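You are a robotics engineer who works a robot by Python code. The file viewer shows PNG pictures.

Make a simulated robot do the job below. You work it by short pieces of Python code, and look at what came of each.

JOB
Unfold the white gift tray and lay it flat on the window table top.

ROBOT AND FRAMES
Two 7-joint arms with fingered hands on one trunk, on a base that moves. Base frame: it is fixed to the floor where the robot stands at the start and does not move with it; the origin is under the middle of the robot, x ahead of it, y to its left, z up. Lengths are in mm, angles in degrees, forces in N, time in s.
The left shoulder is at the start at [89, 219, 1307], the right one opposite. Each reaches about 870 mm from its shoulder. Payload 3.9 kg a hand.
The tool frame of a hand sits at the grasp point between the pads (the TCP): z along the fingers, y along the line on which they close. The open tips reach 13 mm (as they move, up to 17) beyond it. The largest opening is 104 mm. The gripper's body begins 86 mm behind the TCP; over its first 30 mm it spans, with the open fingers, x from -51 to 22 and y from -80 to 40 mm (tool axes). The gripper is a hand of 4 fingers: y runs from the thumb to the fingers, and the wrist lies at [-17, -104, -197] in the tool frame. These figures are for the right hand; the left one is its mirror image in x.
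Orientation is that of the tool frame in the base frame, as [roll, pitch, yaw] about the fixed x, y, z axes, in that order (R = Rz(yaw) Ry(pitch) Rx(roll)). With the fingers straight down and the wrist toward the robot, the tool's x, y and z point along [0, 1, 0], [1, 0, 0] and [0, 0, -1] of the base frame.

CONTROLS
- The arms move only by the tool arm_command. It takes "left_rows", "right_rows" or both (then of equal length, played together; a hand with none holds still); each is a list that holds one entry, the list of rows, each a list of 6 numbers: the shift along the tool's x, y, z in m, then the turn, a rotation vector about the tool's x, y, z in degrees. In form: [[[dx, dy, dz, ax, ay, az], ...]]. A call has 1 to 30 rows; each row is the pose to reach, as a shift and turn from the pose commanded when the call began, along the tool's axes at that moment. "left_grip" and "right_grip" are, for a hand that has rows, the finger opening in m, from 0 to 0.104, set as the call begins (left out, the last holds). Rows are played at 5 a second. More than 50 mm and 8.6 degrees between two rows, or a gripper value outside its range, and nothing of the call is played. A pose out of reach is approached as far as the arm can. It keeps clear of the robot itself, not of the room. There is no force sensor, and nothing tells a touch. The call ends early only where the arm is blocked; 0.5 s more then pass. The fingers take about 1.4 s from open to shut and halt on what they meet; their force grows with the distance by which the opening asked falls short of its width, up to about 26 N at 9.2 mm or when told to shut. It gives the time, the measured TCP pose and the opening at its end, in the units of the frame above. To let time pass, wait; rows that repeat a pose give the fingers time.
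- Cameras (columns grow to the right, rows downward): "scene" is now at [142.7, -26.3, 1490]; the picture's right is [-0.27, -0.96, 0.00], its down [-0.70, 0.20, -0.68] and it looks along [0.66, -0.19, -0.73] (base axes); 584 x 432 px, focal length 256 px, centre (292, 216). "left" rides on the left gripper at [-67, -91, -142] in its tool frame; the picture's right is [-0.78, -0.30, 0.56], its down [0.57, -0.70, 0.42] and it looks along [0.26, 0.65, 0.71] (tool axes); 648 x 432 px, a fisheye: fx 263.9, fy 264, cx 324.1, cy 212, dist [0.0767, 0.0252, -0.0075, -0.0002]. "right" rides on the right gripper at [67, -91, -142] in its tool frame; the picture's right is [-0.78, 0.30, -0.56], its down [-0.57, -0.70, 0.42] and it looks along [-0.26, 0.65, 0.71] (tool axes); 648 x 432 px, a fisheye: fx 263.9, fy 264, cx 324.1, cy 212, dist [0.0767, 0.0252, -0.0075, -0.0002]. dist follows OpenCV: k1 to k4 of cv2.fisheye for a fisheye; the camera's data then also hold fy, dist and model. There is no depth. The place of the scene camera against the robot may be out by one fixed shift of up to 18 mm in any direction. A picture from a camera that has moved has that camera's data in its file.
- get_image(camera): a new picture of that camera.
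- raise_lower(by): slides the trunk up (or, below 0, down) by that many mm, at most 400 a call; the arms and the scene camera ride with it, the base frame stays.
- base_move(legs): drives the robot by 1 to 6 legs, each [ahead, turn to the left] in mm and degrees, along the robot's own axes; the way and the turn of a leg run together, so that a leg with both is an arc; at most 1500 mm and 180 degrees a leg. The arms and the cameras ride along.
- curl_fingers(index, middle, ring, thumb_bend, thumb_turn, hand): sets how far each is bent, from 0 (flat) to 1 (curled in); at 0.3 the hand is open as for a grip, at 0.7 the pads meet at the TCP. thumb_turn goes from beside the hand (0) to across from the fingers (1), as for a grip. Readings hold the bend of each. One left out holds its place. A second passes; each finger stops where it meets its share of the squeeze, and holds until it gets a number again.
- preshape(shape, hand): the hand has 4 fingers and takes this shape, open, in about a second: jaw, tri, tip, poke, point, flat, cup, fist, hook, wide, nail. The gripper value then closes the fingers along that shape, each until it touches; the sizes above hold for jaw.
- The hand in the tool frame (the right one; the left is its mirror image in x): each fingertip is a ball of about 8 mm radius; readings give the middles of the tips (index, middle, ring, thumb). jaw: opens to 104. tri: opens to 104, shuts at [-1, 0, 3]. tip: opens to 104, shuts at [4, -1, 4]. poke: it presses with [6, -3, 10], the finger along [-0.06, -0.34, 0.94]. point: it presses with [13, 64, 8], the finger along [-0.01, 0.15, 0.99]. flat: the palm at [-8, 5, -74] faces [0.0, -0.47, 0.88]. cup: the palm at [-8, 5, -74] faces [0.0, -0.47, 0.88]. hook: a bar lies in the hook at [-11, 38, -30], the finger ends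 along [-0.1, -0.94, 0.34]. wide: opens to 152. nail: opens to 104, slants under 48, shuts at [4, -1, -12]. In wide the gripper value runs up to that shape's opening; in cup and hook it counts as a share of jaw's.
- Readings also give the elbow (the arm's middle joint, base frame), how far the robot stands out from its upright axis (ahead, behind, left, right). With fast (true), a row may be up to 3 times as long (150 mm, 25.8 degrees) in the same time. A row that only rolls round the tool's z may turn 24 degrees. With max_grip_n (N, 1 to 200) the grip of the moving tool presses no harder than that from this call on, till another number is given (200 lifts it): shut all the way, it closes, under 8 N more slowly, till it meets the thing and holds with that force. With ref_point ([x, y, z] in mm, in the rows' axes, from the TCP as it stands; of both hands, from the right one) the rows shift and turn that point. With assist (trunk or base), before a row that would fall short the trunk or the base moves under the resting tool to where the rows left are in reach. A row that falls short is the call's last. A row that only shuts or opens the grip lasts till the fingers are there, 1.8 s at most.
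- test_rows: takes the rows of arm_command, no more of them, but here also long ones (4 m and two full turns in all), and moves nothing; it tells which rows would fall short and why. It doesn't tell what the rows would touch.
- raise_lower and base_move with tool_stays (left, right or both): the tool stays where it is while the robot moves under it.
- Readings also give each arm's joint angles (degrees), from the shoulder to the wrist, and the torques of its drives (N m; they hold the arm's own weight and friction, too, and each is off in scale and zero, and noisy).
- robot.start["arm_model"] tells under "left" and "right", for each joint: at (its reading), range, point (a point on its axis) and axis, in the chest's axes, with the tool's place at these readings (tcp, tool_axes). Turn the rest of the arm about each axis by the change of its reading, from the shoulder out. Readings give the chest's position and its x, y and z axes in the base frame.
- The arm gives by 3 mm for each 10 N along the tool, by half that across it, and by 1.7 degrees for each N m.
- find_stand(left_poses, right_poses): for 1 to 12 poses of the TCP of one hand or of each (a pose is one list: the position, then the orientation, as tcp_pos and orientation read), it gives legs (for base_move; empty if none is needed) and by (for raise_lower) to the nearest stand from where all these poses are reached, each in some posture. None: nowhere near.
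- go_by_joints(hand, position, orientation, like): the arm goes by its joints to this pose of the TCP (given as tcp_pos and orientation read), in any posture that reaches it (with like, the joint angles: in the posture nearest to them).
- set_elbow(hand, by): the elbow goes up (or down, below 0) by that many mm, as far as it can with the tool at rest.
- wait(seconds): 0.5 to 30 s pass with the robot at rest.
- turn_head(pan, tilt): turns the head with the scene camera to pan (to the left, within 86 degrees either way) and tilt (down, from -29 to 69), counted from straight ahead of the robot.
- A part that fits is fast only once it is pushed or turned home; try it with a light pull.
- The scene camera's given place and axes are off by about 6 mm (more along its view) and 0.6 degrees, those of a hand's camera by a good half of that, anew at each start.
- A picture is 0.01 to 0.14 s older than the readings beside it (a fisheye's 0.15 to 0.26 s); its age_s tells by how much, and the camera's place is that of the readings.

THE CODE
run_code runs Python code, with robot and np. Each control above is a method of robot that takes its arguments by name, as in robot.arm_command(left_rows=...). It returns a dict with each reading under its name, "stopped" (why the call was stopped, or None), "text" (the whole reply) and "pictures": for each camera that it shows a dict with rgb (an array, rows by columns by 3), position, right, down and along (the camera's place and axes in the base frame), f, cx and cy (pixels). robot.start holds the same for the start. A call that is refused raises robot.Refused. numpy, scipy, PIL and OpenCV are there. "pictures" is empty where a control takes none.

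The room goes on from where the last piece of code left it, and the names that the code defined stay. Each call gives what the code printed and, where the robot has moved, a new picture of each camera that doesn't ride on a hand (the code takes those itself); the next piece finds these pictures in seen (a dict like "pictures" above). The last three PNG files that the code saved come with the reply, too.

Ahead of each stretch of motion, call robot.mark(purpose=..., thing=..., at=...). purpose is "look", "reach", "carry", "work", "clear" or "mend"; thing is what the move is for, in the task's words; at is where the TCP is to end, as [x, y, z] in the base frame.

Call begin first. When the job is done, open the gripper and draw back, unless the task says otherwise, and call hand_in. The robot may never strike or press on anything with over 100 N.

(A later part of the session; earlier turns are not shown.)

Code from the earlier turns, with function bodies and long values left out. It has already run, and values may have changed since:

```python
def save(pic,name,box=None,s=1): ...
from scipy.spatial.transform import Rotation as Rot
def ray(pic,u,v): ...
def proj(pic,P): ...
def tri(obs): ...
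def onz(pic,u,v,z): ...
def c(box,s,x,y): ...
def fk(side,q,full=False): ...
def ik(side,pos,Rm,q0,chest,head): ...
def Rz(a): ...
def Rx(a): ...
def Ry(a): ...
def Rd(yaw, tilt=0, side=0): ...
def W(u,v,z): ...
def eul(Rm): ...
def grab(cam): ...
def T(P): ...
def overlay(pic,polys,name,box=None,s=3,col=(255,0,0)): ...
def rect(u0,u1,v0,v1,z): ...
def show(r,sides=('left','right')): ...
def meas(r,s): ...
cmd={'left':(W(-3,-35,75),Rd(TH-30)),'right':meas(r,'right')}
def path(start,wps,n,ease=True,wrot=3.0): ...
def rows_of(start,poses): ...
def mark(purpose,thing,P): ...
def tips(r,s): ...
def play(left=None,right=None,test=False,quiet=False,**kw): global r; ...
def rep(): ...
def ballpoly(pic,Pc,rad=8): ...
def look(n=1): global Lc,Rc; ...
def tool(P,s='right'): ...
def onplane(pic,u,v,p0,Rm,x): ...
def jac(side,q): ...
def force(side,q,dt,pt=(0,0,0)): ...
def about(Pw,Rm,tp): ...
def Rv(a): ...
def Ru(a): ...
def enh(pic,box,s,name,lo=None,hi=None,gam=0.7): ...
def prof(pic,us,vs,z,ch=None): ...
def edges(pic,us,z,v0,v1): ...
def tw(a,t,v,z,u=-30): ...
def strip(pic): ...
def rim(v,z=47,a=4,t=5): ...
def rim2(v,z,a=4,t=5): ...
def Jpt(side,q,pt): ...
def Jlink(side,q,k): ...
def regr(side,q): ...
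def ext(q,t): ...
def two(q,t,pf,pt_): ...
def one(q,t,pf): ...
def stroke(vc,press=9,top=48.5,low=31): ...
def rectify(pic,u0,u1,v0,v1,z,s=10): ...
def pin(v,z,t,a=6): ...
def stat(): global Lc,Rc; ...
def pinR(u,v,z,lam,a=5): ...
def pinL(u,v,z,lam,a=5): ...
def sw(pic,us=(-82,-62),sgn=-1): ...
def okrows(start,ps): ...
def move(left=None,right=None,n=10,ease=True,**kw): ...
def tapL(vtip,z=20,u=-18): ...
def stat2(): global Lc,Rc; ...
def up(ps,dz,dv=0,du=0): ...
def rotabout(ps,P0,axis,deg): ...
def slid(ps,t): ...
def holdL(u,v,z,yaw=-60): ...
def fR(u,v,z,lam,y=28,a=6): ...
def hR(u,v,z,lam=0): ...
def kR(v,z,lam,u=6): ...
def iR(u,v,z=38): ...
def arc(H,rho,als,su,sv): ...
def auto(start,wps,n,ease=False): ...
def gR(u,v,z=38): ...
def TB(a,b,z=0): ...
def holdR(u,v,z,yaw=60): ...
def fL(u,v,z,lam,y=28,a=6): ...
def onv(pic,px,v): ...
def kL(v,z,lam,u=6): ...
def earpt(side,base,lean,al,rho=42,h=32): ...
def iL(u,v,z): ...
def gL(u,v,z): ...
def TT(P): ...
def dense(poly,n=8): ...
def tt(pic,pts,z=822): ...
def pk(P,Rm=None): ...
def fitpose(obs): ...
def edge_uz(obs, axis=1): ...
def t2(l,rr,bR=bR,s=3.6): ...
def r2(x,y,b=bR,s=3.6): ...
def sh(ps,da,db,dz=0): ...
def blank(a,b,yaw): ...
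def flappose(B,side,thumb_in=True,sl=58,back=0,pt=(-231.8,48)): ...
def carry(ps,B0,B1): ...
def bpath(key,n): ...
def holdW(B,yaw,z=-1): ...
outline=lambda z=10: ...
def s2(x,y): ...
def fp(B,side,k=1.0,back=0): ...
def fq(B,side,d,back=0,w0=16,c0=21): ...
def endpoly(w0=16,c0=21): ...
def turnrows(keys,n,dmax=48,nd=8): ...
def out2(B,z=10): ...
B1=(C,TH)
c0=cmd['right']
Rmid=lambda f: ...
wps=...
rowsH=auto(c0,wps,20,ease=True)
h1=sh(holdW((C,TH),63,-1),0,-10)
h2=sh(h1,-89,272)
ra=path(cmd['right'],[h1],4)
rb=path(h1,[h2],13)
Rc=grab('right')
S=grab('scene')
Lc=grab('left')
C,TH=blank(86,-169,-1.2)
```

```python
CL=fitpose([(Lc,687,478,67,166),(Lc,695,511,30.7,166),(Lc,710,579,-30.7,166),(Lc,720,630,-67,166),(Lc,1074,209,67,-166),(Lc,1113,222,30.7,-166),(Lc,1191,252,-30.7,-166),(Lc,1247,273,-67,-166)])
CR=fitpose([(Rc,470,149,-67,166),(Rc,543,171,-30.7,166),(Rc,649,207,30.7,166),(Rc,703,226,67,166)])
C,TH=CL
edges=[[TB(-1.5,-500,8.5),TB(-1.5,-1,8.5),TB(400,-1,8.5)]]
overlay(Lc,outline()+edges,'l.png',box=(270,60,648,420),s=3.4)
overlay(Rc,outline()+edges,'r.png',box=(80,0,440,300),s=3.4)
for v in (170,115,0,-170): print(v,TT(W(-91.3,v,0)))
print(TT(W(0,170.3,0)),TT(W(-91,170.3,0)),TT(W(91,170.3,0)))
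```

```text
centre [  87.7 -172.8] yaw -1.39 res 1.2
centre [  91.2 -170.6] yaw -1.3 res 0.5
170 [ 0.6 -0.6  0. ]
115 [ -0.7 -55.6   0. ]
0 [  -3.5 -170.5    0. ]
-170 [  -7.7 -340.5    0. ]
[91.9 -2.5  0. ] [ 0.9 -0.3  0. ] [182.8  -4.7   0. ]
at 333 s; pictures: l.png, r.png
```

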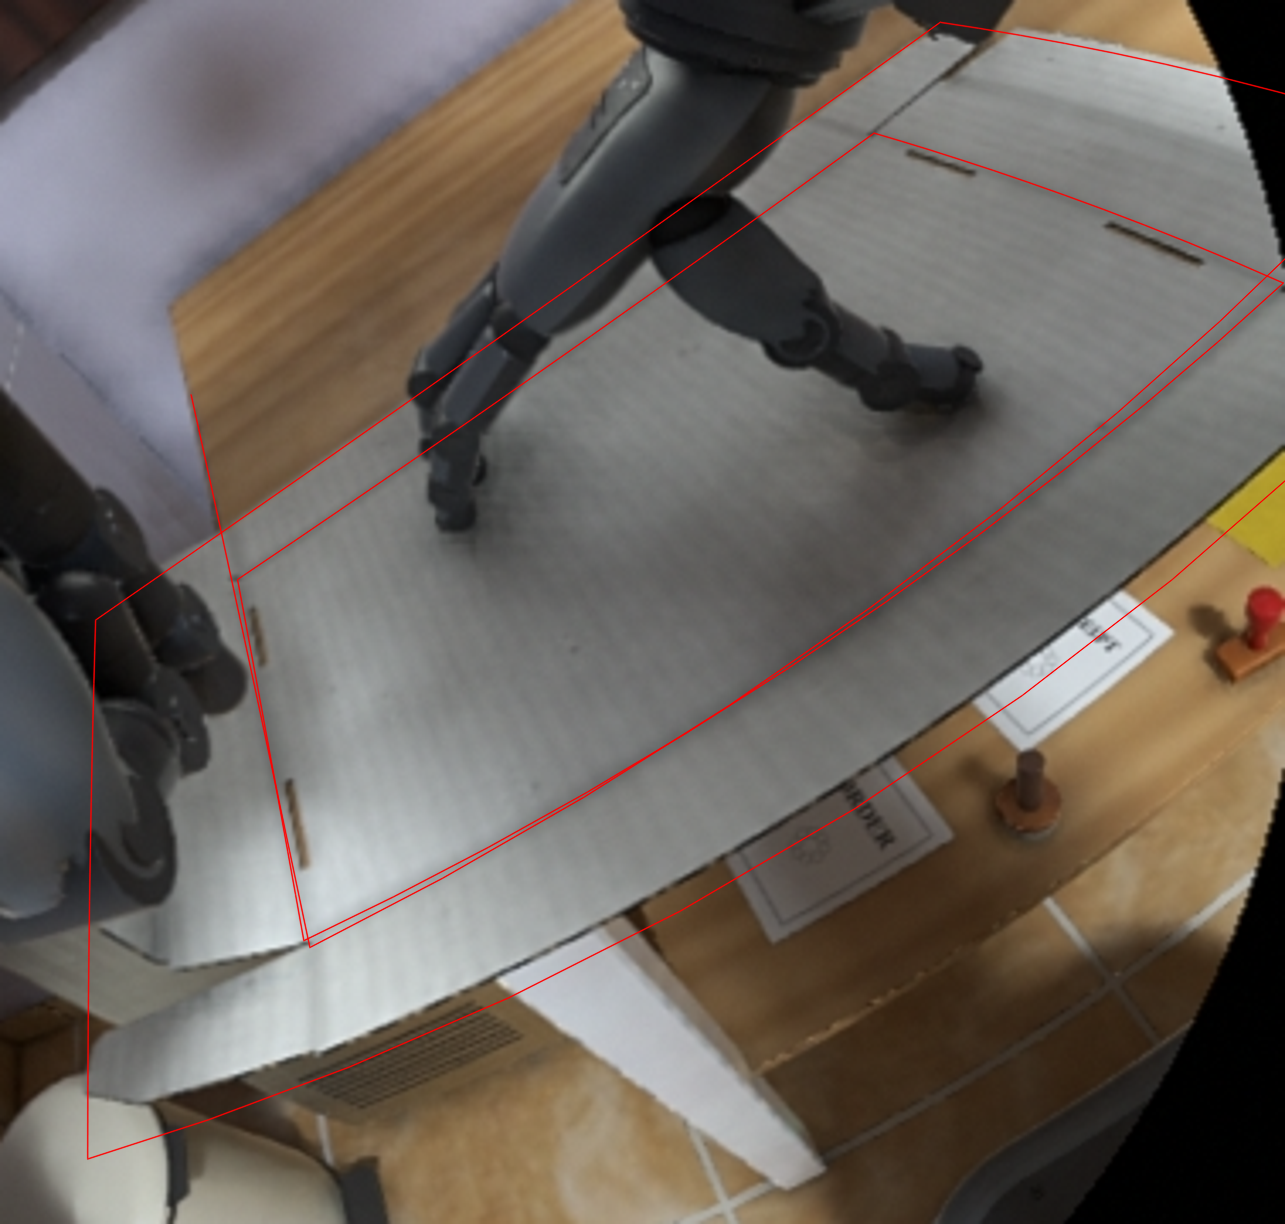

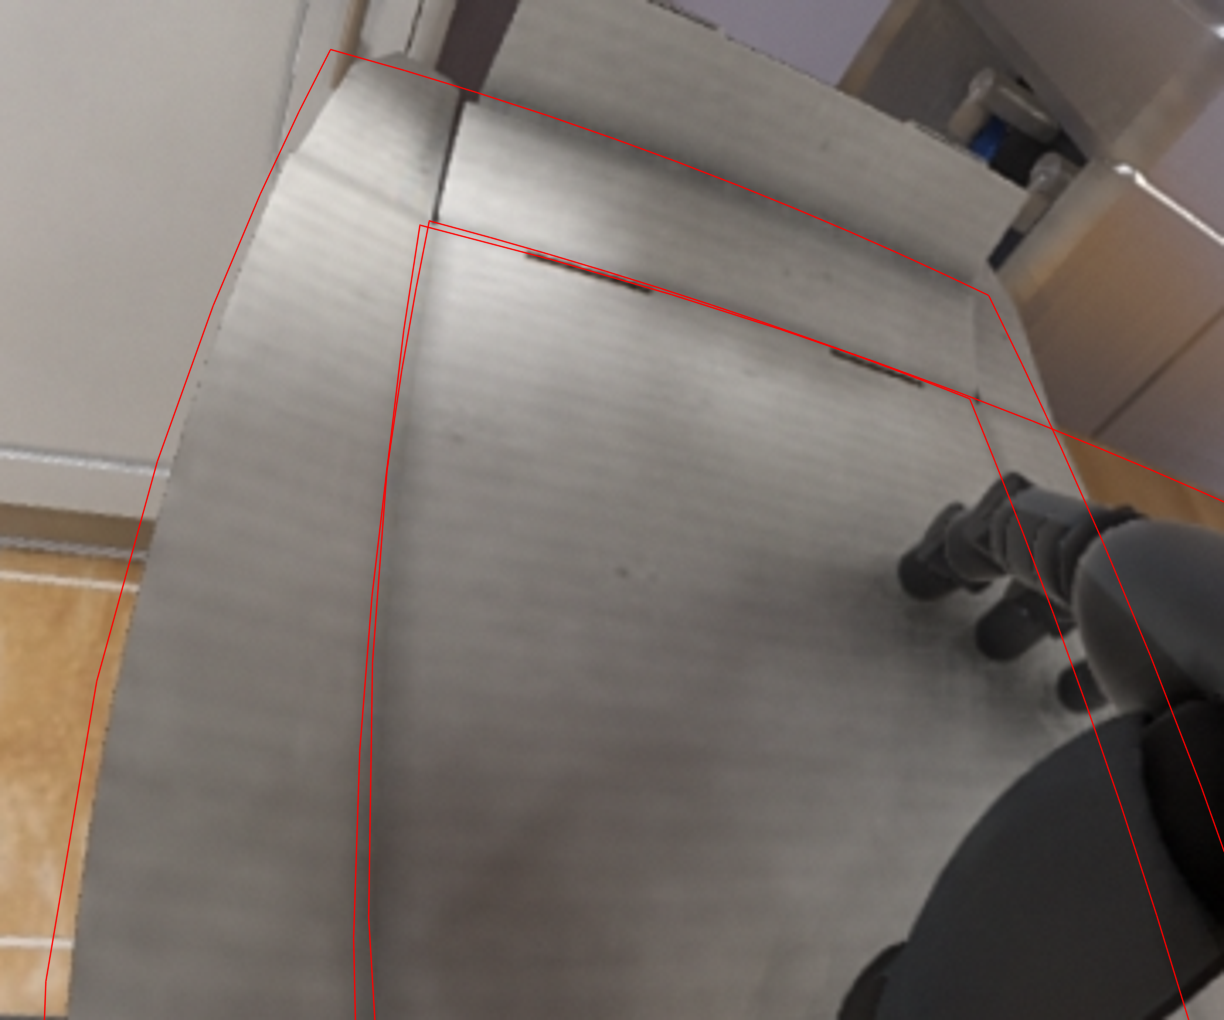

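```python
h3=sh(cmd['right'],-6,7.5)
C=C+Rz(6.3)@np.array([-6,7.5,0])
pl=pk(W(-104,115,46))
mark('reach','long wall of the unfolded gift tray',pl[0])
move(left=[pl],right=[h3],n=6)
Rc=grab('right');Lc=grab('left')
overlay(Lc,outline()+edges,'l.png',s=2)
overlay(Rc,outline()+edges,'r.png',s=2)
```

```text
left cmd [-102.2  122.1   49. ] err [ 0.8 -0.5  0.4] rot [-0.1  0.1  0.5] w 0.0 [0.71, 0.93, 0.95, 1.0, 1.0] 
   q [-32.7, 78.4, -50.2, 126.0, -68.4, -50.6, 125.3] tq [-0.47, 7.0, 2.28, 6.23, -0.62, -0.43, -0.17] 
   tips [[-100.4, 114.2, 46.8], [-120.6, 132.3, 90.2], [-126.8, 150.1, 97.8], [-117.7, 114.0, 85.9]]
right cmd [-1.6 -6.3 -1. ] err [1.4 1.5 6. ] rot [ 0.  -0.5 -0.1] w 151.6 [0.14, 0.16, 0.12, 0.0, 0.96] 
   q [52.5, 29.6, -101.1, 102.3, 10.8, -37.5, 65.9] tq [6.96, -0.27, 5.72, 5.48, -0.27, 0.45, -0.03] 
   tips [[31.5, 72.0, 22.0], [54.5, 59.7, 17.8], [75.8, 45.5, 21.5], [-43.0, -76.9, 17.6]]
at 335 s; pictures: scene, l.png, r.png
```

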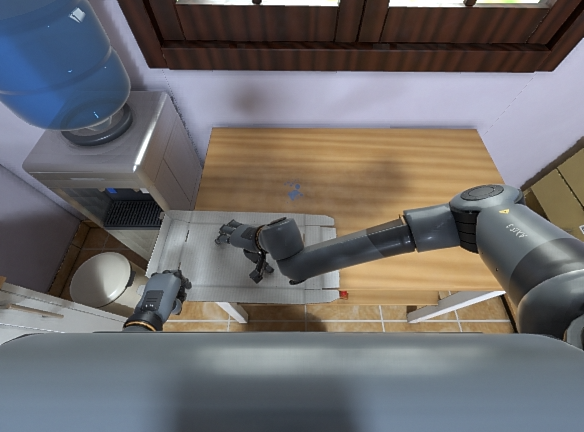

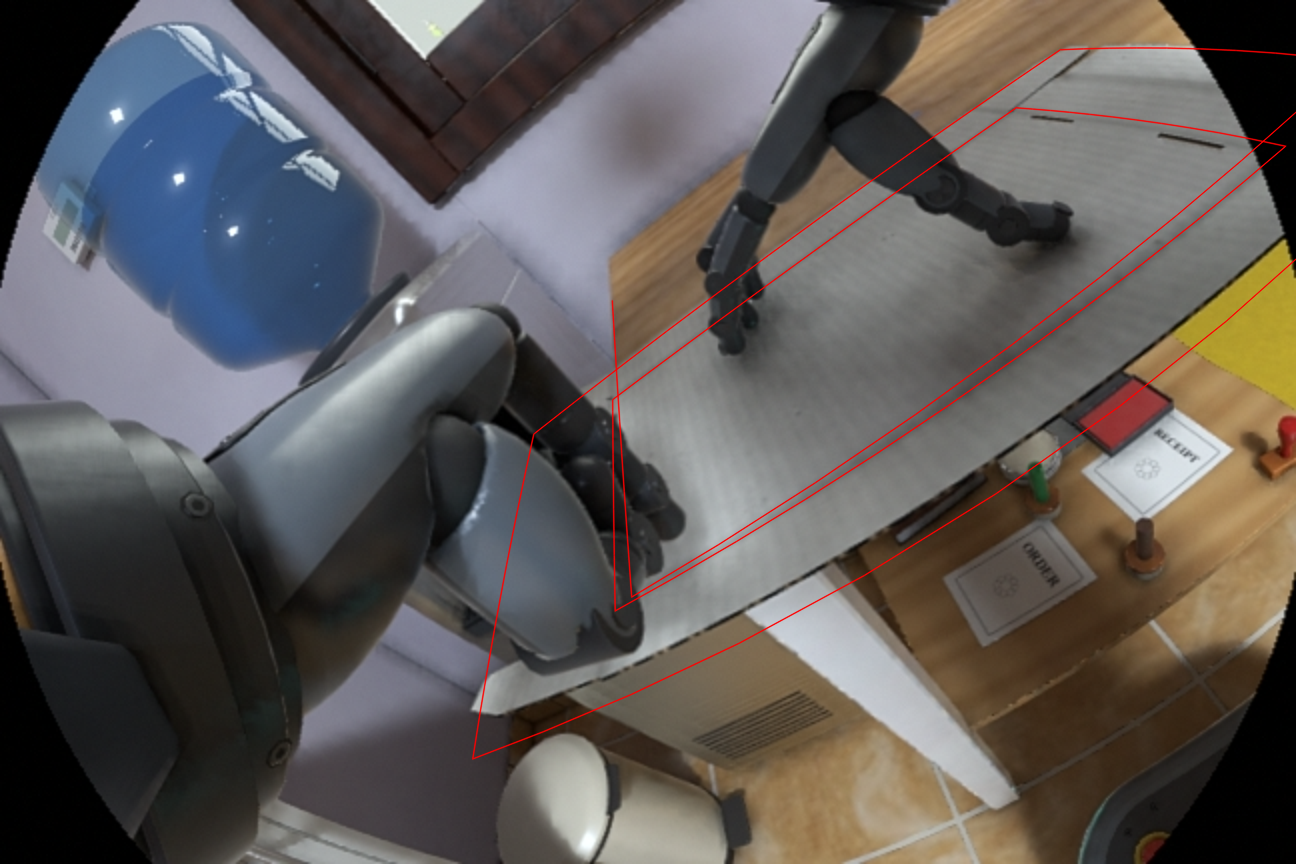

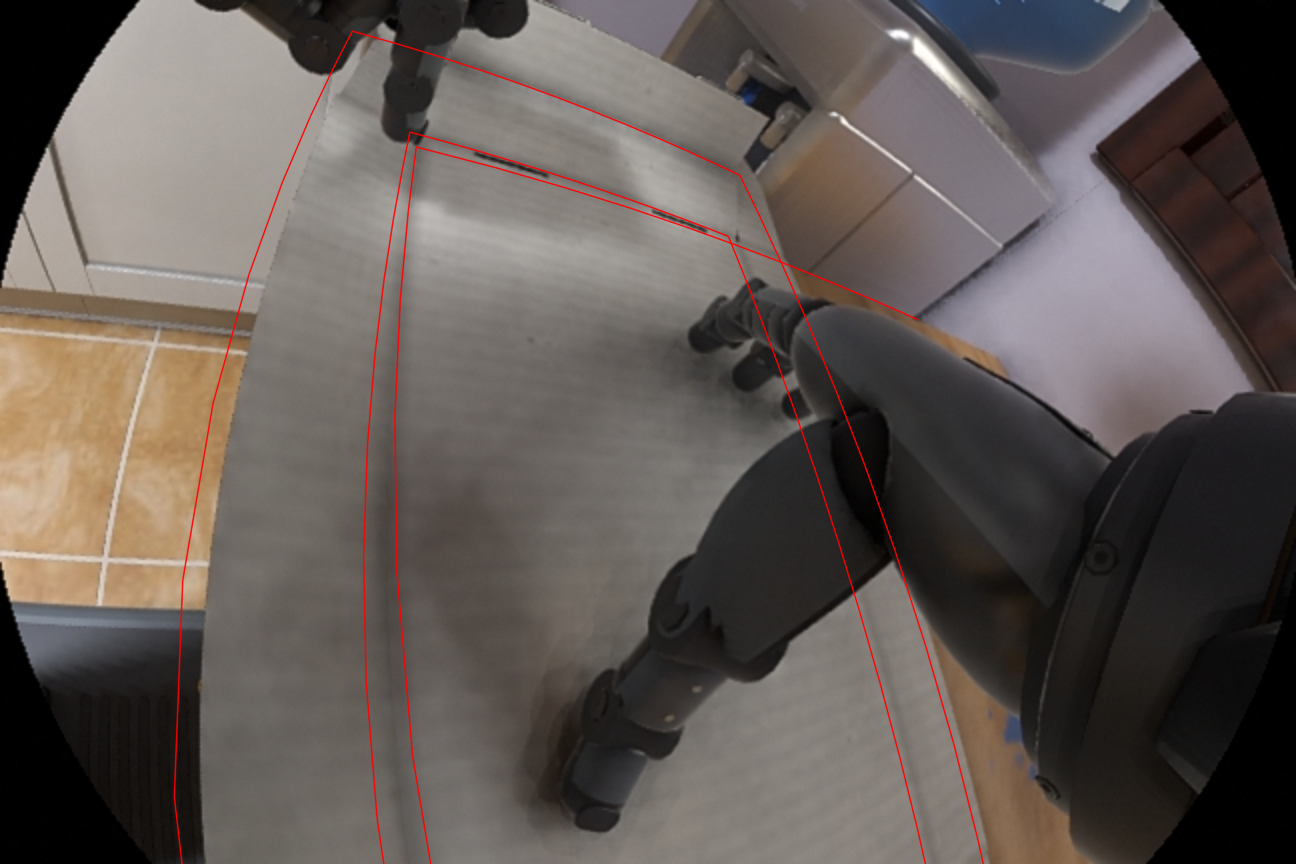

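```python
CR=fitpose([(Rc,475,154,-67,166),(Rc,548,176,-30.7,166),(Rc,653,211,30.7,166),(Rc,706,230,67,166)])
CL=fitpose([(Lc,1032,117,67,-166),(Lc,1073,121,30.7,-166),(Lc,1159,135,-30.7,-166),(Lc,1223,147,-67,-166),(Lc,610,397,91.3,170.3)])
print(TT(C))
overlay(Lc,outline()+edges,'l.png',box=(220,10,648,400),s=3)
```

```text
centre [  89.8 -163.6] yaw -1.07 res 0.3
centre [  84.8 -160.5] yaw -2.61 res 1.1
[  81.7 -165.3    0. ]
at 335 s; pictures: l.png
```

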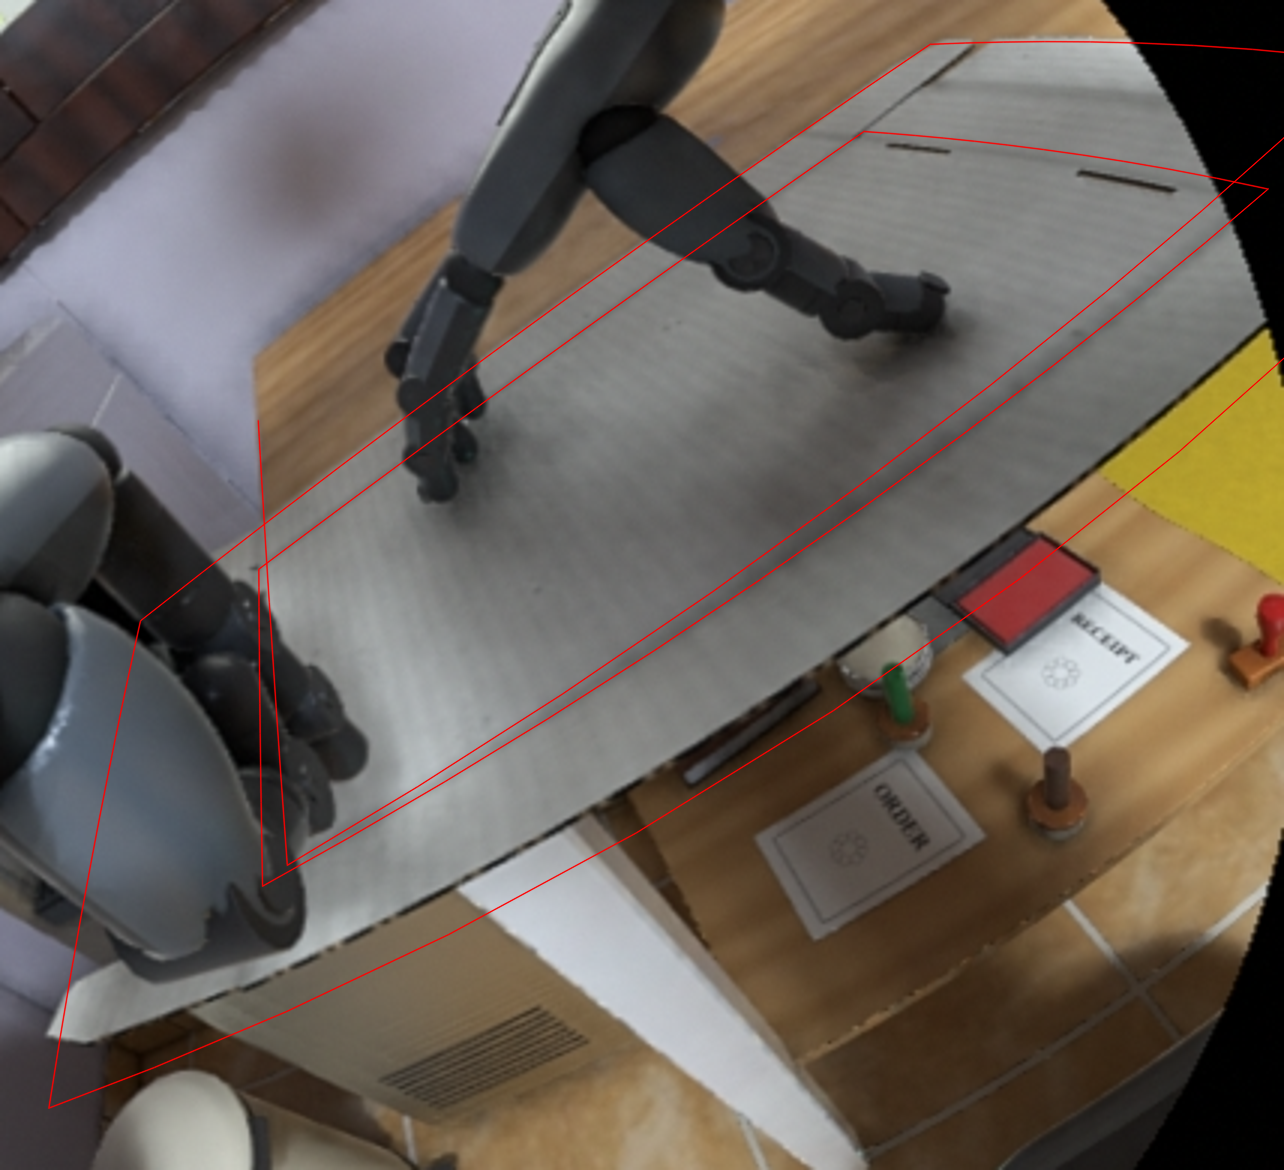

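```python
C,TH=blank(85.5,-165.5,-1.3)
wp=[pk(W(u,115,z)) for u,z in [(-117,32),(-124,20),(-126,3)]]
mark('work','long wall of the gift tray (bend it flat)',wp[-1][0])
play(left=path(cmd['left'],wp,7))
Lp=grab('left');Rp=grab('right')
mark('reach','end wall of the gift tray',pk(W(-85,160,52))[0])
play(left=path(cmd['left'],[pk(W(-122,118,30)),pk(W(-85,160,52))],6),quiet=True)
Rc=grab('right');Lc=grab('left')
overlay(Rp,outline(),'p.png',s=2)
overlay(Lc,outline(),'l.png',s=2)
overlay(Rc,outline(),'r.png',s=2)
```

```text
left cmd [-124.2  122.1    6. ] err [-1.4 -1.3  2.1] rot [-0.3 -0.2  0.4] w 0.0 [0.71, 0.93, 0.95, 1.0, 1.0] 
   q [-31.0, 72.9, -54.4, 118.0, -74.9, -50.6, 129.7] tq [-1.04, 6.29, 0.85, 4.18, -0.26, -0.04, -0.25] 
   tips [[-124.6, 113.4, 5.5], [-145.1, 131.8, 48.7], [-151.2, 149.5, 56.3], [-142.2, 113.4, 44.6]]
right cmd [-5.4 -6.1 -1. ] err [ 0.7 -0.1  6.6] rot [ 0.  -0.4  0.3] w 151.6 [0.14, 0.15, 0.12, 0.0, 0.96] 
   q [52.9, 29.6, -101.2, 102.5, 11.4, -37.5, 65.7] tq [6.51, 0.47, 6.23, 4.98, -0.34, 0.18, 0.14] 
   tips [[26.6, 70.8, 22.4], [49.9, 59.4, 20.3], [71.1, 44.6, 21.9], [-47.1, -78.5, 18.4]]
at 339 s; pictures: scene, p.png, l.png, r.png
```

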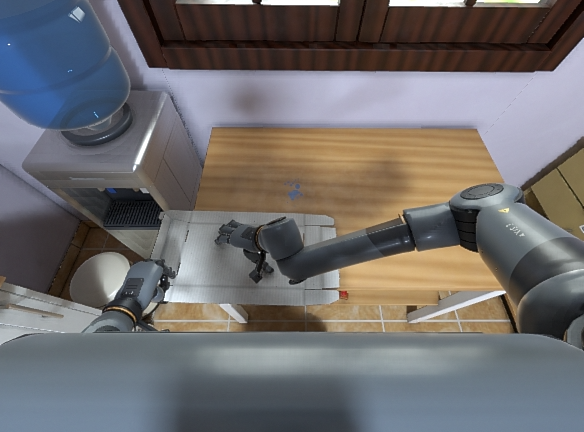

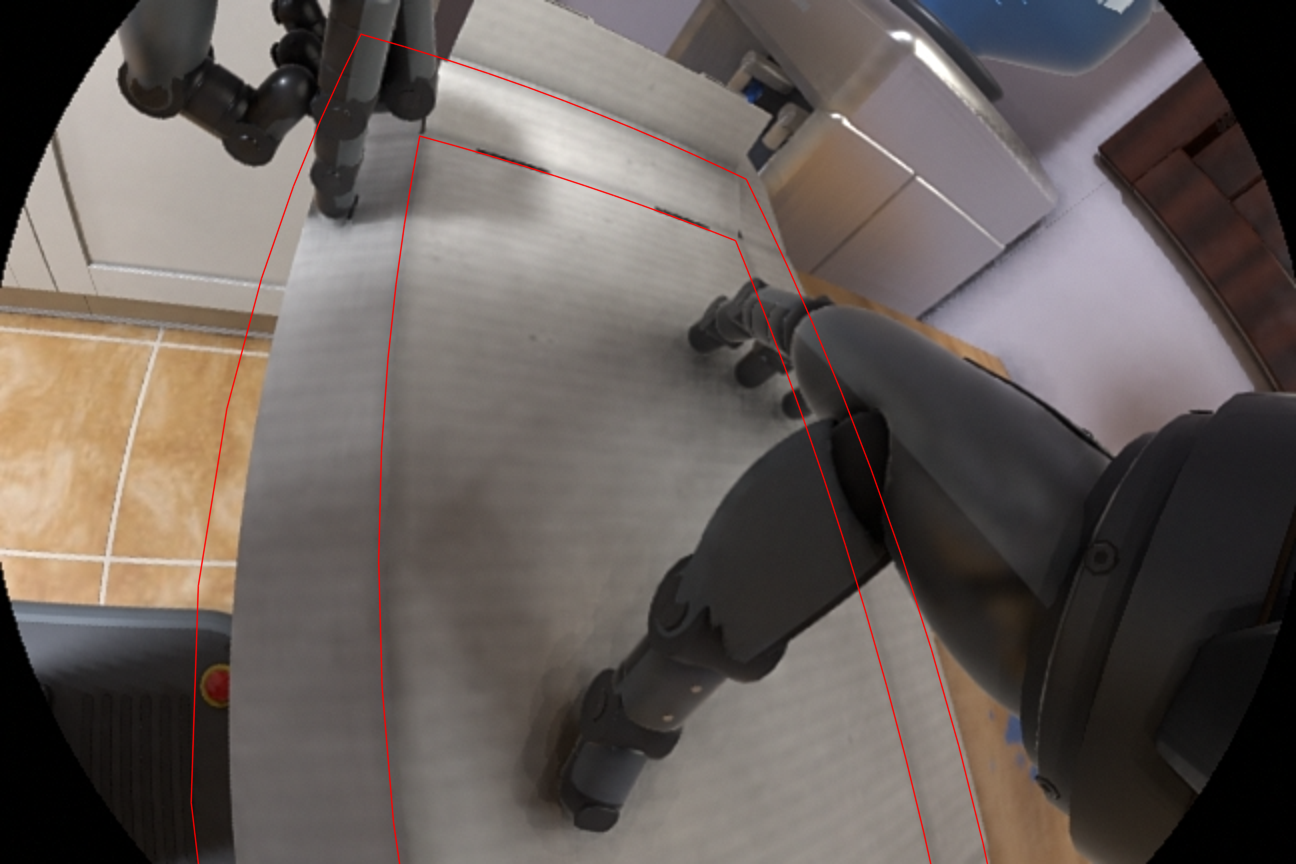

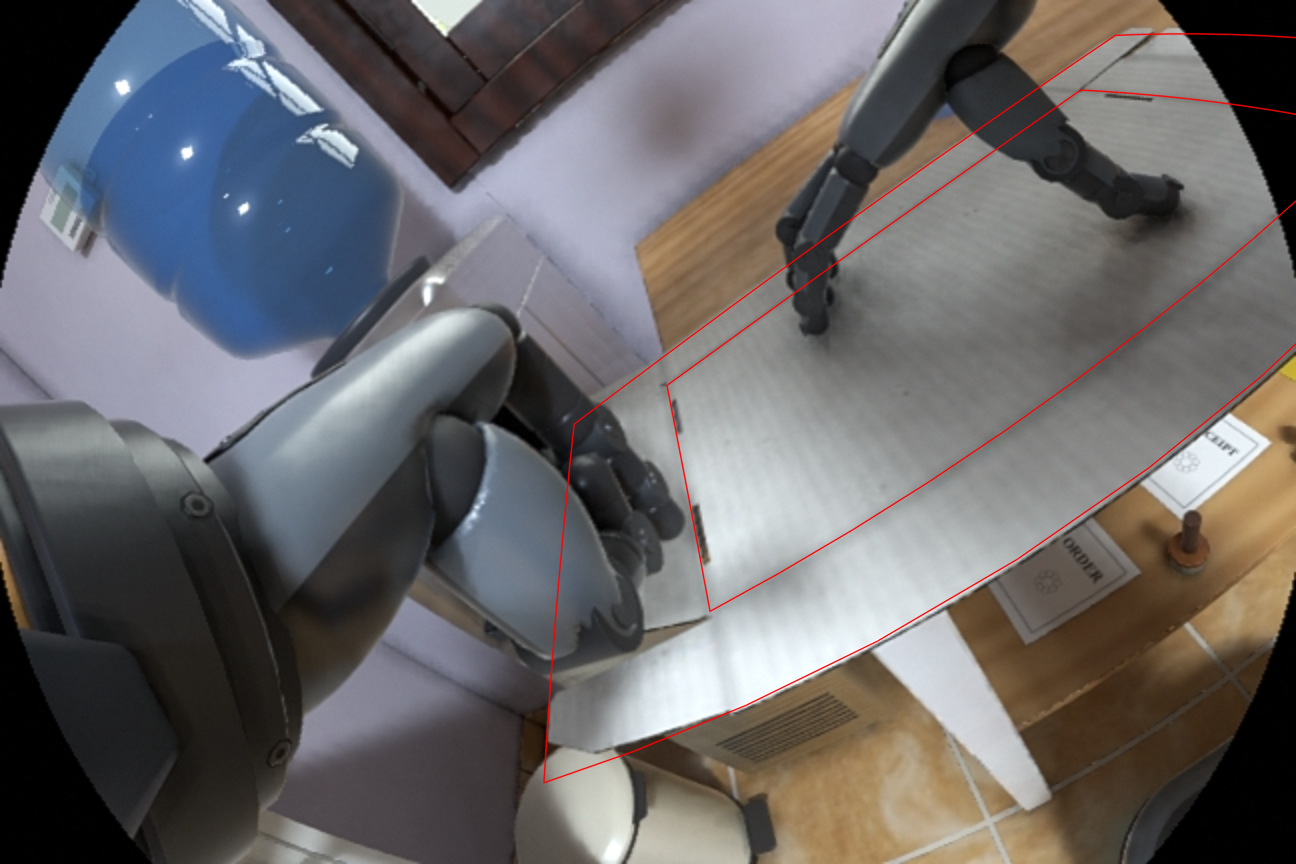

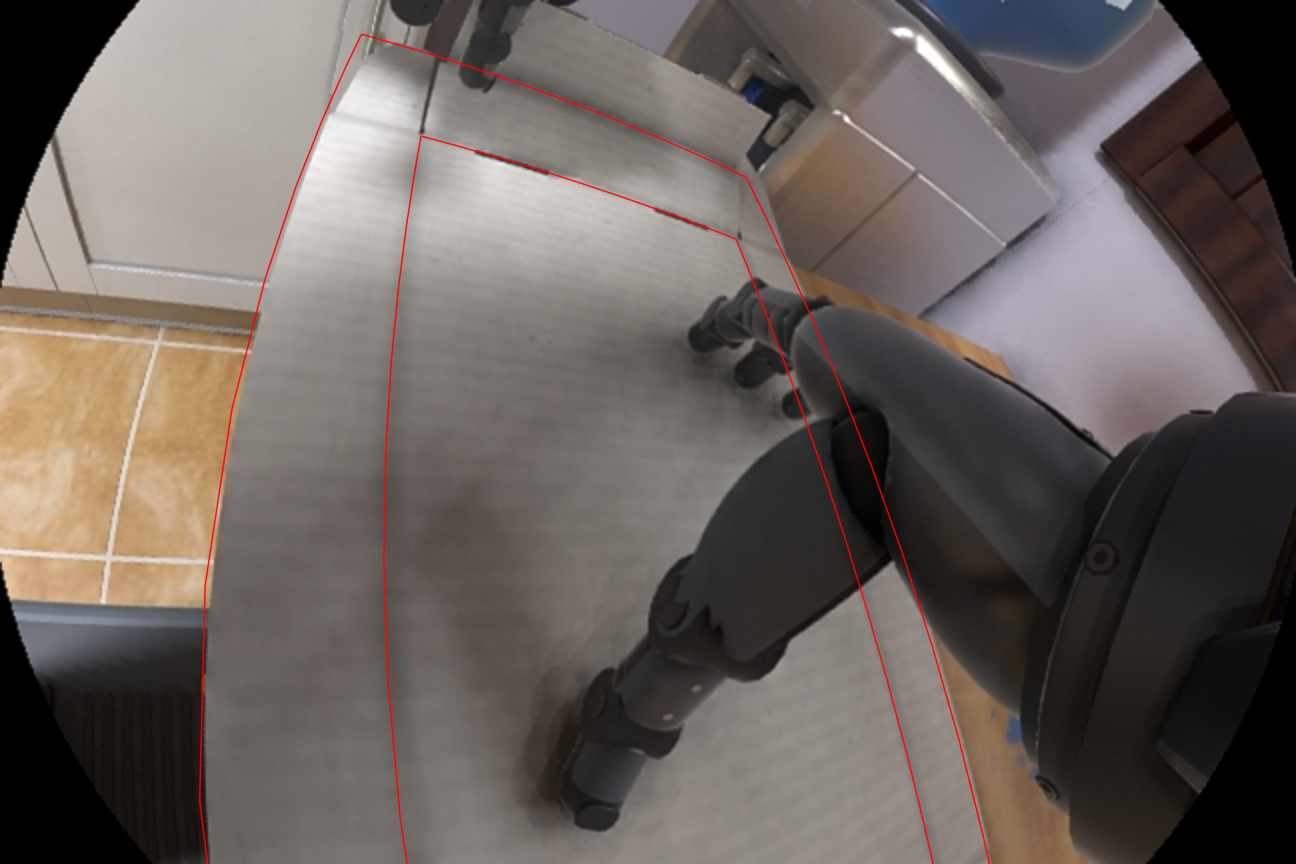

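```python
CL=fitpose([(Lc,673,400,67,166),(Lc,680,432,30.7,166),(Lc,696,506,-30.7,166),(Lc,707,562,-67,166),(Lc,1105,96,67,-166),(Lc,1152,100,30.7,-166)])
C,TH=CL
print(edge_uz([(Lc,1000,576),(Lc,870,654),(Lc,1200,437),(Rc,262,305),(Rc,208,600),(Rc,232,440)]))
save(Lc,'l.png',box=(200,150,420,400),s=5);save(Rc,'r.png',box=(140,0,420,160),s=4.6)
```

```text
centre [  85.  -163.9] yaw -1.7 res 1.6
(array([-133.3,    4.5]), np.float64(0.7870981205452239))
at 339 s; pictures: l.png, r.png
```

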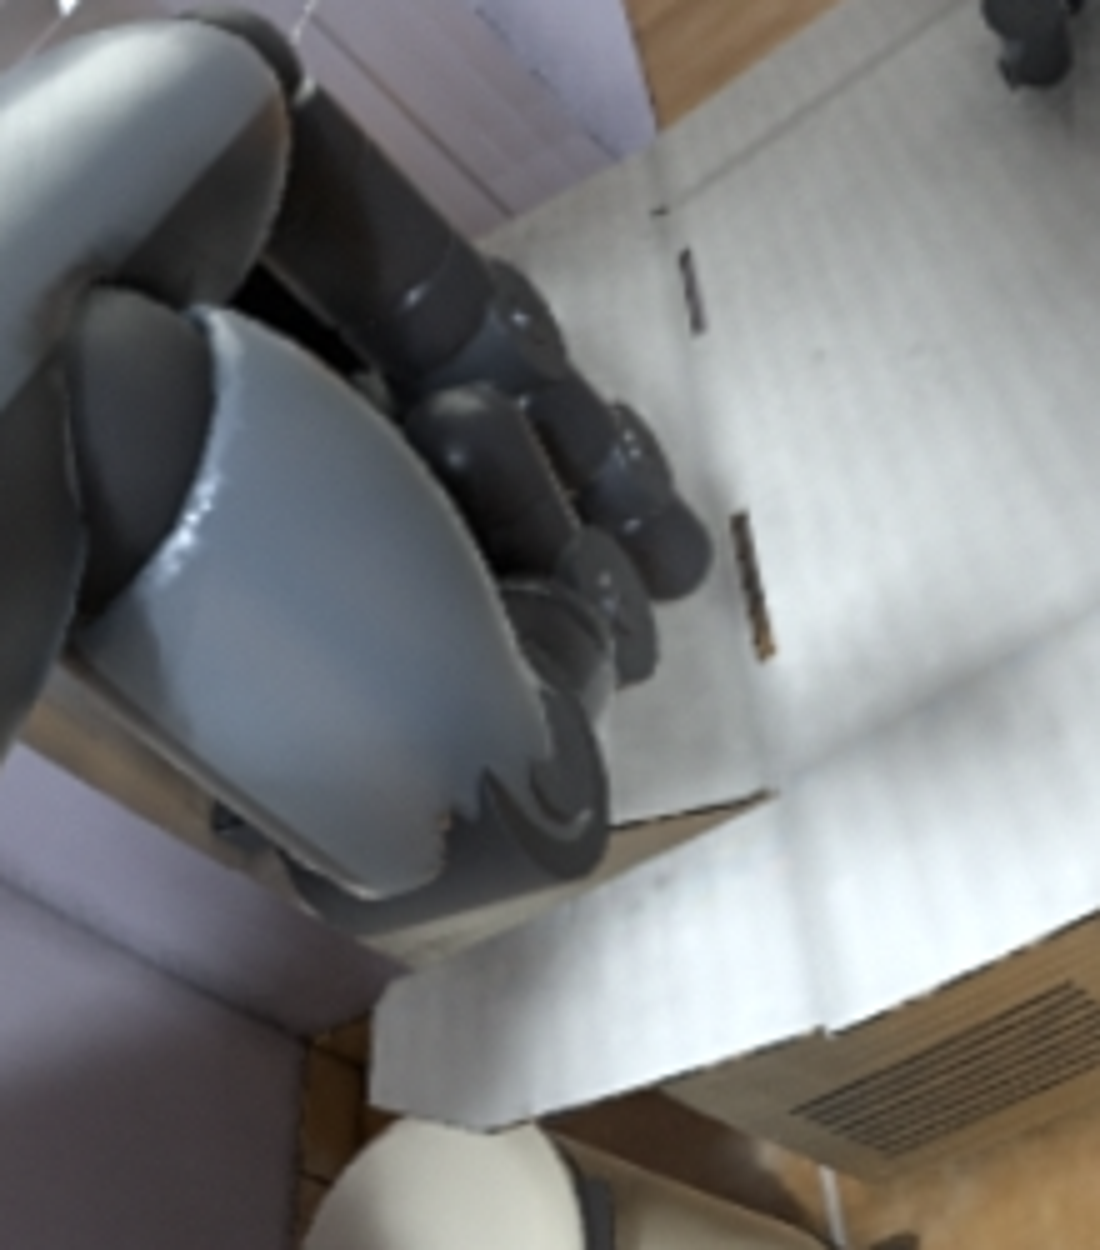

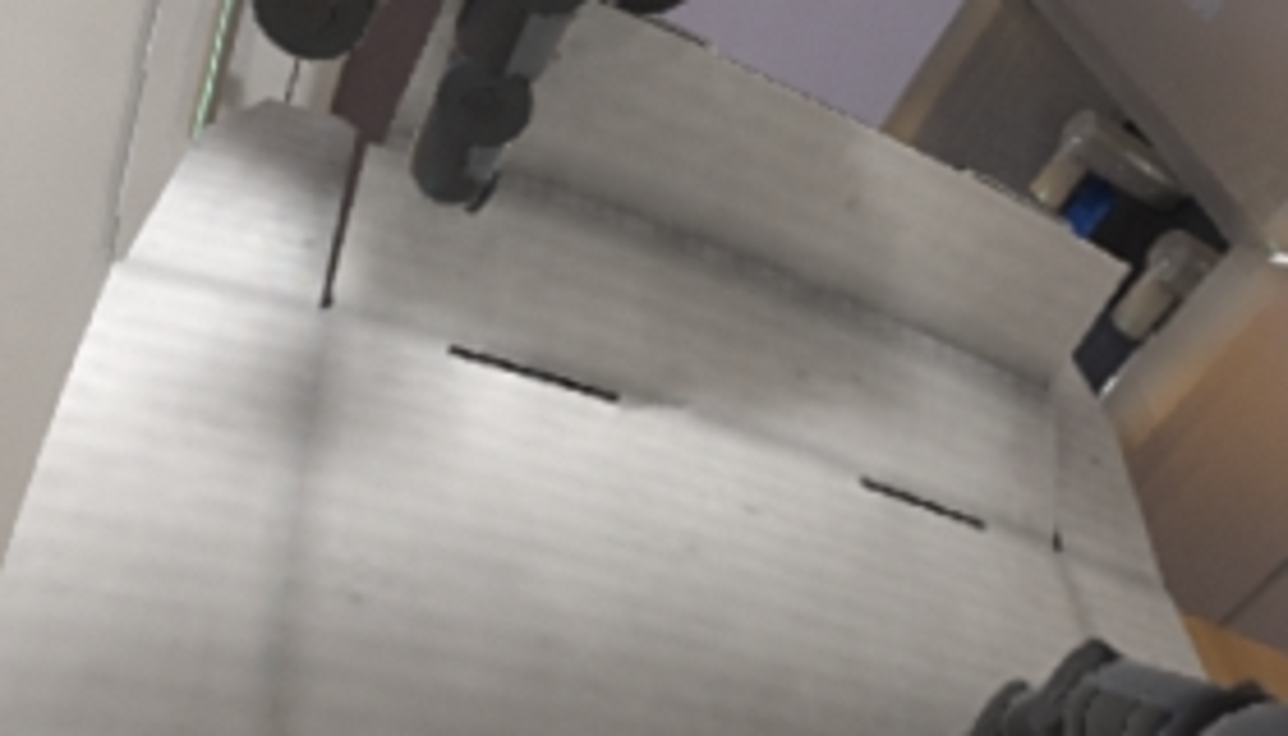

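```python
wp=[pk(W(*p)) for p in [(-48,186,40),(-31,200,26),(-30,204,12),(-30,204,1.5)]]
mark('work','end wall of the gift tray (bend it flat)',wp[-1][0])
play(left=path(cmd['left'],wp,9))
Lp=grab('left');Rp=grab('right')
mark('reach','far ear of the gift tray',pk(W(0,180,62))[0])
play(left=path(cmd['left'],[pk(W(-30,200,25)),pk(W(0,180,62))],6),quiet=True)
Rc=grab('right');Lc=grab('left')
def endL(w0=0,c0=21,c2=None):
    c2=c0 if c2 is None else c2
    a=np.radians([w0,w0+c0,w0+c0+c2]);x=np.cumsum(np.array([44.5,5.5,40])*np.cos(a));z=np.cumsum(np.array([44.5,5.5,40])*np.sin(a))
    pr=[(170.3,9.5)]+[(170.3+x[i],9.5+z[i]) for i in range(3)]
    return [[W(-87,v,z_) for v,z_ in pr]+[W(87,v,z_) for v,z_ in pr[::-1]],[W(-87,*pr[1]),W(87,*pr[1])]]
overlay(Rp,outline(),'p.png',s=2)
overlay(Lc,outline()+endL(),'l.png',s=2)
overlay(Rc,outline()+endL(),'r.png',box=(140,0,420,160),s=4.6)
```

```text
left cmd [-28.2 211.2   4.5] err [-1.9 -0.7 -0.2] rot [-0.1 -0.   0.4] w 0.0 [0.71, 0.93, 0.95, 1.0, 1.0] 
   q [-22.1, 79.5, -46.2, 108.2, -69.7, -35.9, 140.8] tq [1.73, 9.29, 4.11, 4.15, -0.1, -0.52, -0.21] 
   tips [[-29.1, 203.1, 1.7], [-49.7, 220.5, 45.8], [-55.7, 238.9, 52.7], [-47.2, 202.9, 40.3]]
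right cmd [-4.8 -7.7 -1. ] err [-0.8  1.8  4.5] rot [-0.  -0.2  0.1] w 152.0 [0.14, 0.16, 0.12, 0.0, 0.96] 
   q [52.8, 29.5, -101.2, 102.5, 11.4, -37.7, 65.8] tq [6.78, 0.21, 6.15, 4.63, -0.43, 0.28, -0.02] 
   tips [[25.5, 71.1, 20.2], [48.7, 58.9, 17.6], [70.0, 45.1, 19.6], [-47.7, -78.4, 16.4]]
at 342 s; pictures: scene, p.png, l.png, r.png
```

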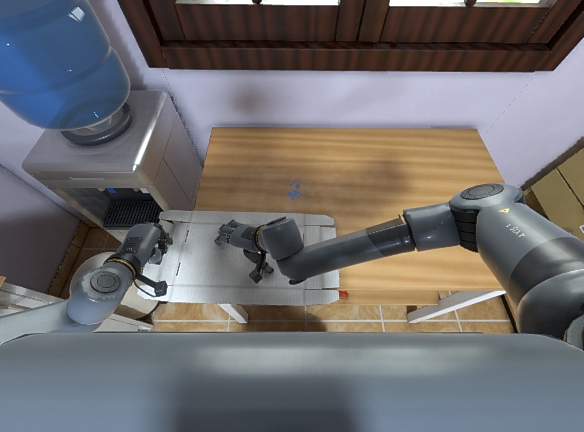

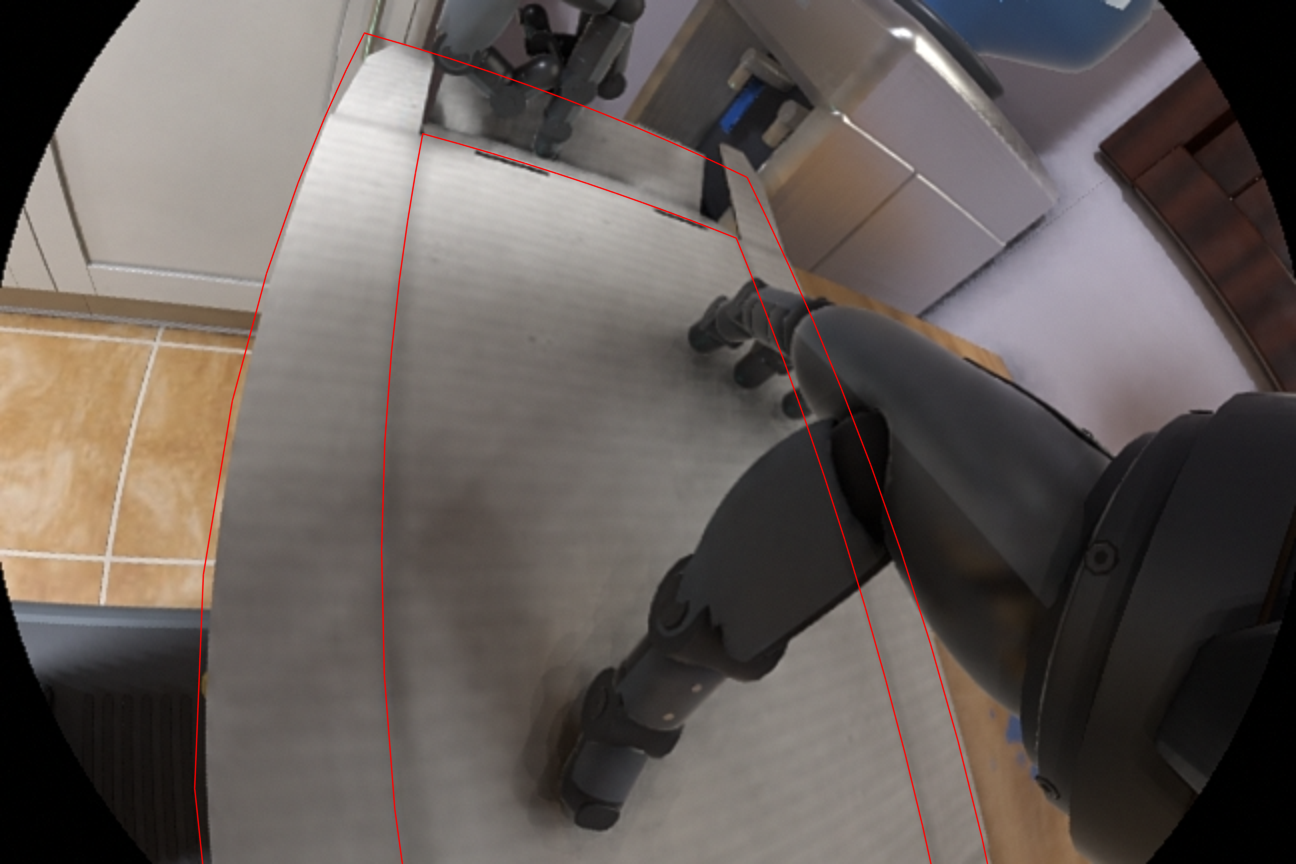

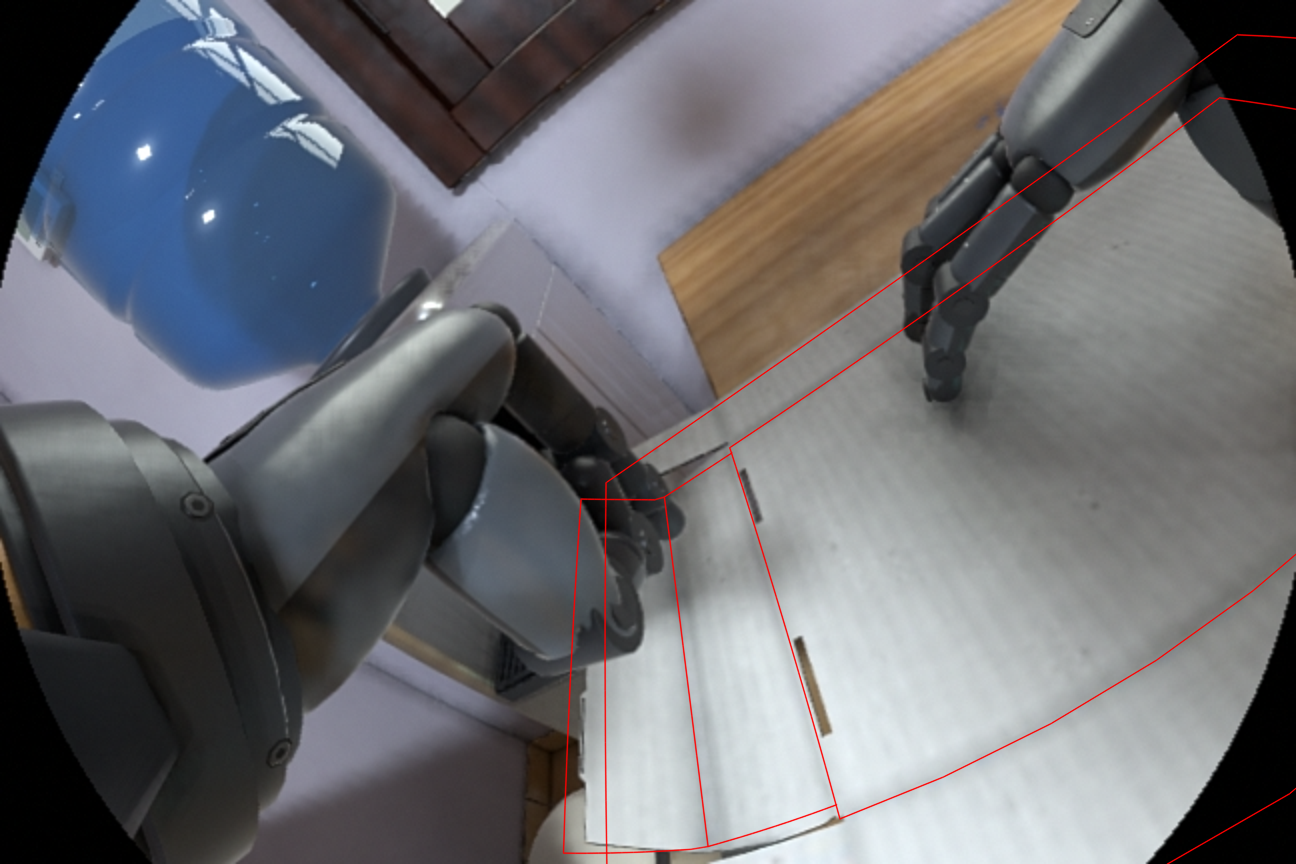

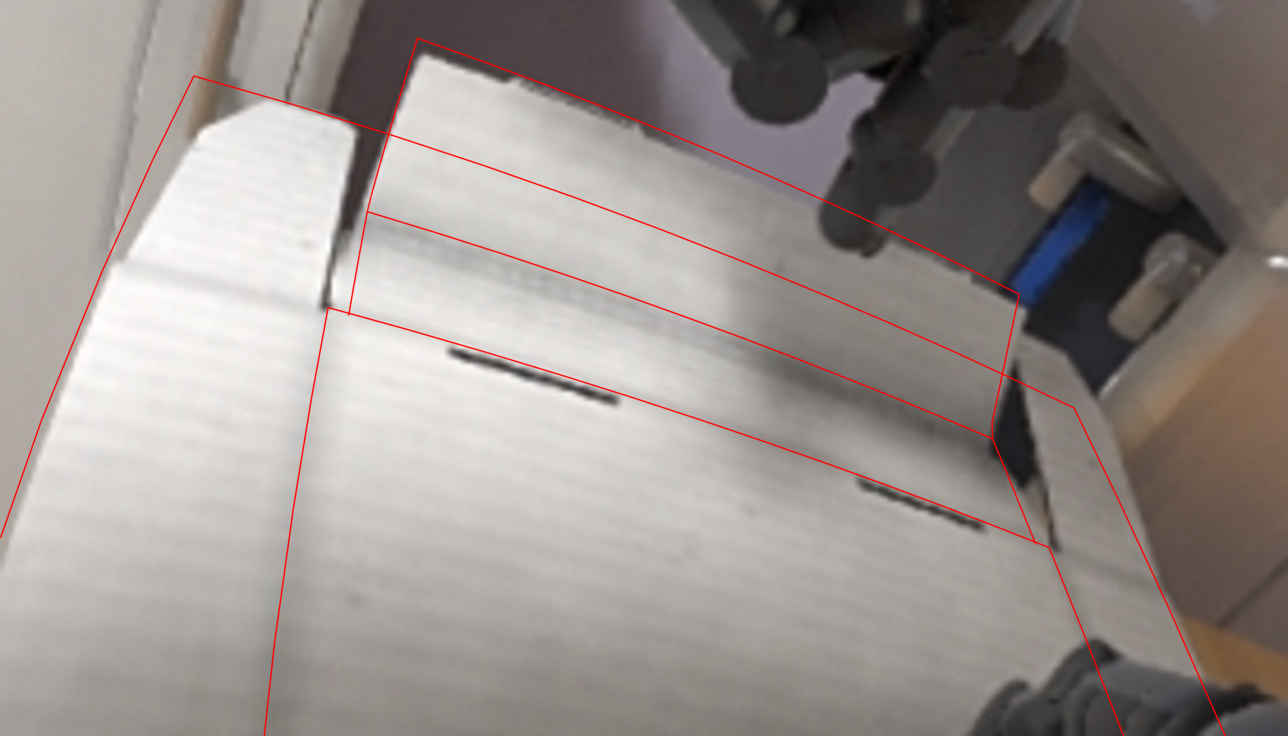

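```python
bx=(140,0);sx=4.6
def q2(x,y): return (2*(bx[0]+x/sx),2*(bx[1]+y/sx))
Ck,THk=C.copy(),TH
C,TH=fitpose([(Rc,*q2(450,350),-67,166),(Rc,*q2(618,402),-30.7,166),(Rc,*q2(860,482),30.7,166),(Rc,*q2(984,527),67,166)])
def hinge_ang(pic,xy2,v0,L,z0=9.5):
    # angle about hinge line (v=v0) of a point at distance L, from one ray
    o,d=ray(pic,*c((0,0),2,*xy2));o=T(o);d=Rz(-TH)@d
    o2=np.array([o[1]-v0,o[2]-z0]);d2=d[1:]
    A=d2@d2;Bq=2*o2@d2;Cq=o2@o2-L*L;ds=np.sqrt(max(Bq*Bq-4*A*Cq,0));out=[]
    for t in ((-Bq-ds)/(2*A),(-Bq+ds)/(2*A)):
        p=o+t*d;out.append((p.round(1).tolist(),round(np.degrees(np.arctan2(p[2]-z0,p[1]-v0)),1)))
    return out
print('far ear inner tip',hinge_ang(Rc,q2(1025,335),170.3,86.7))
print('far ear outer tip',hinge_ang(Rc,q2(1065,352),170.3,86.7))
print('near ear inner tip',hinge_ang(Rc,q2(355,128),170.3,86.7))
print('near ear outer tip',hinge_ang(Rc,q2(275,101),170.3,86.7))
print('c1 near corner',hinge_ang(Rc,q2(341,231),170.3,44.5))
print('c1 far corner',hinge_ang(Rc,q2(992,455),170.3,44.5))
C,TH=Ck,THk
save(Rc,'r.png',box=(320,50,400,140),s=12)
save(Lc,'l.png',box=(280,380,440,432),s=8)
```

```text
centre [  88.  -161.9] yaw -1.3 res 0.8
far ear inner tip [([10.6, 118.2, 78.8], np.float64(126.9)), ([102.0, 255.7, 24.2], np.float64(9.7))]
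far ear outer tip [([19.6, 118.6, 79.1], np.float64(126.6)), ([117.5, 255.6, 25.1], np.float64(10.4))]
near ear inner tip [([-100.0, 111.4, 73.1], np.float64(132.8)), ([-94.8, 257.0, 8.1], np.float64(-0.9))]
near ear outer tip [([-110.9, 111.7, 73.4], np.float64(132.5)), ([-115.1, 257.0, 8.9], np.float64(-0.4))]
c1 near corner [([-96.2, 140.2, 42.3], np.float64(132.6)), ([-92.6, 214.2, 2.5], np.float64(-9.1))]
c1 far corner [([37.4, 140.7, 42.7], np.float64(131.7)), ([90.7, 214.4, 3.4], np.float64(-7.9))]
at 342 s; pictures: r.png, l.png
```

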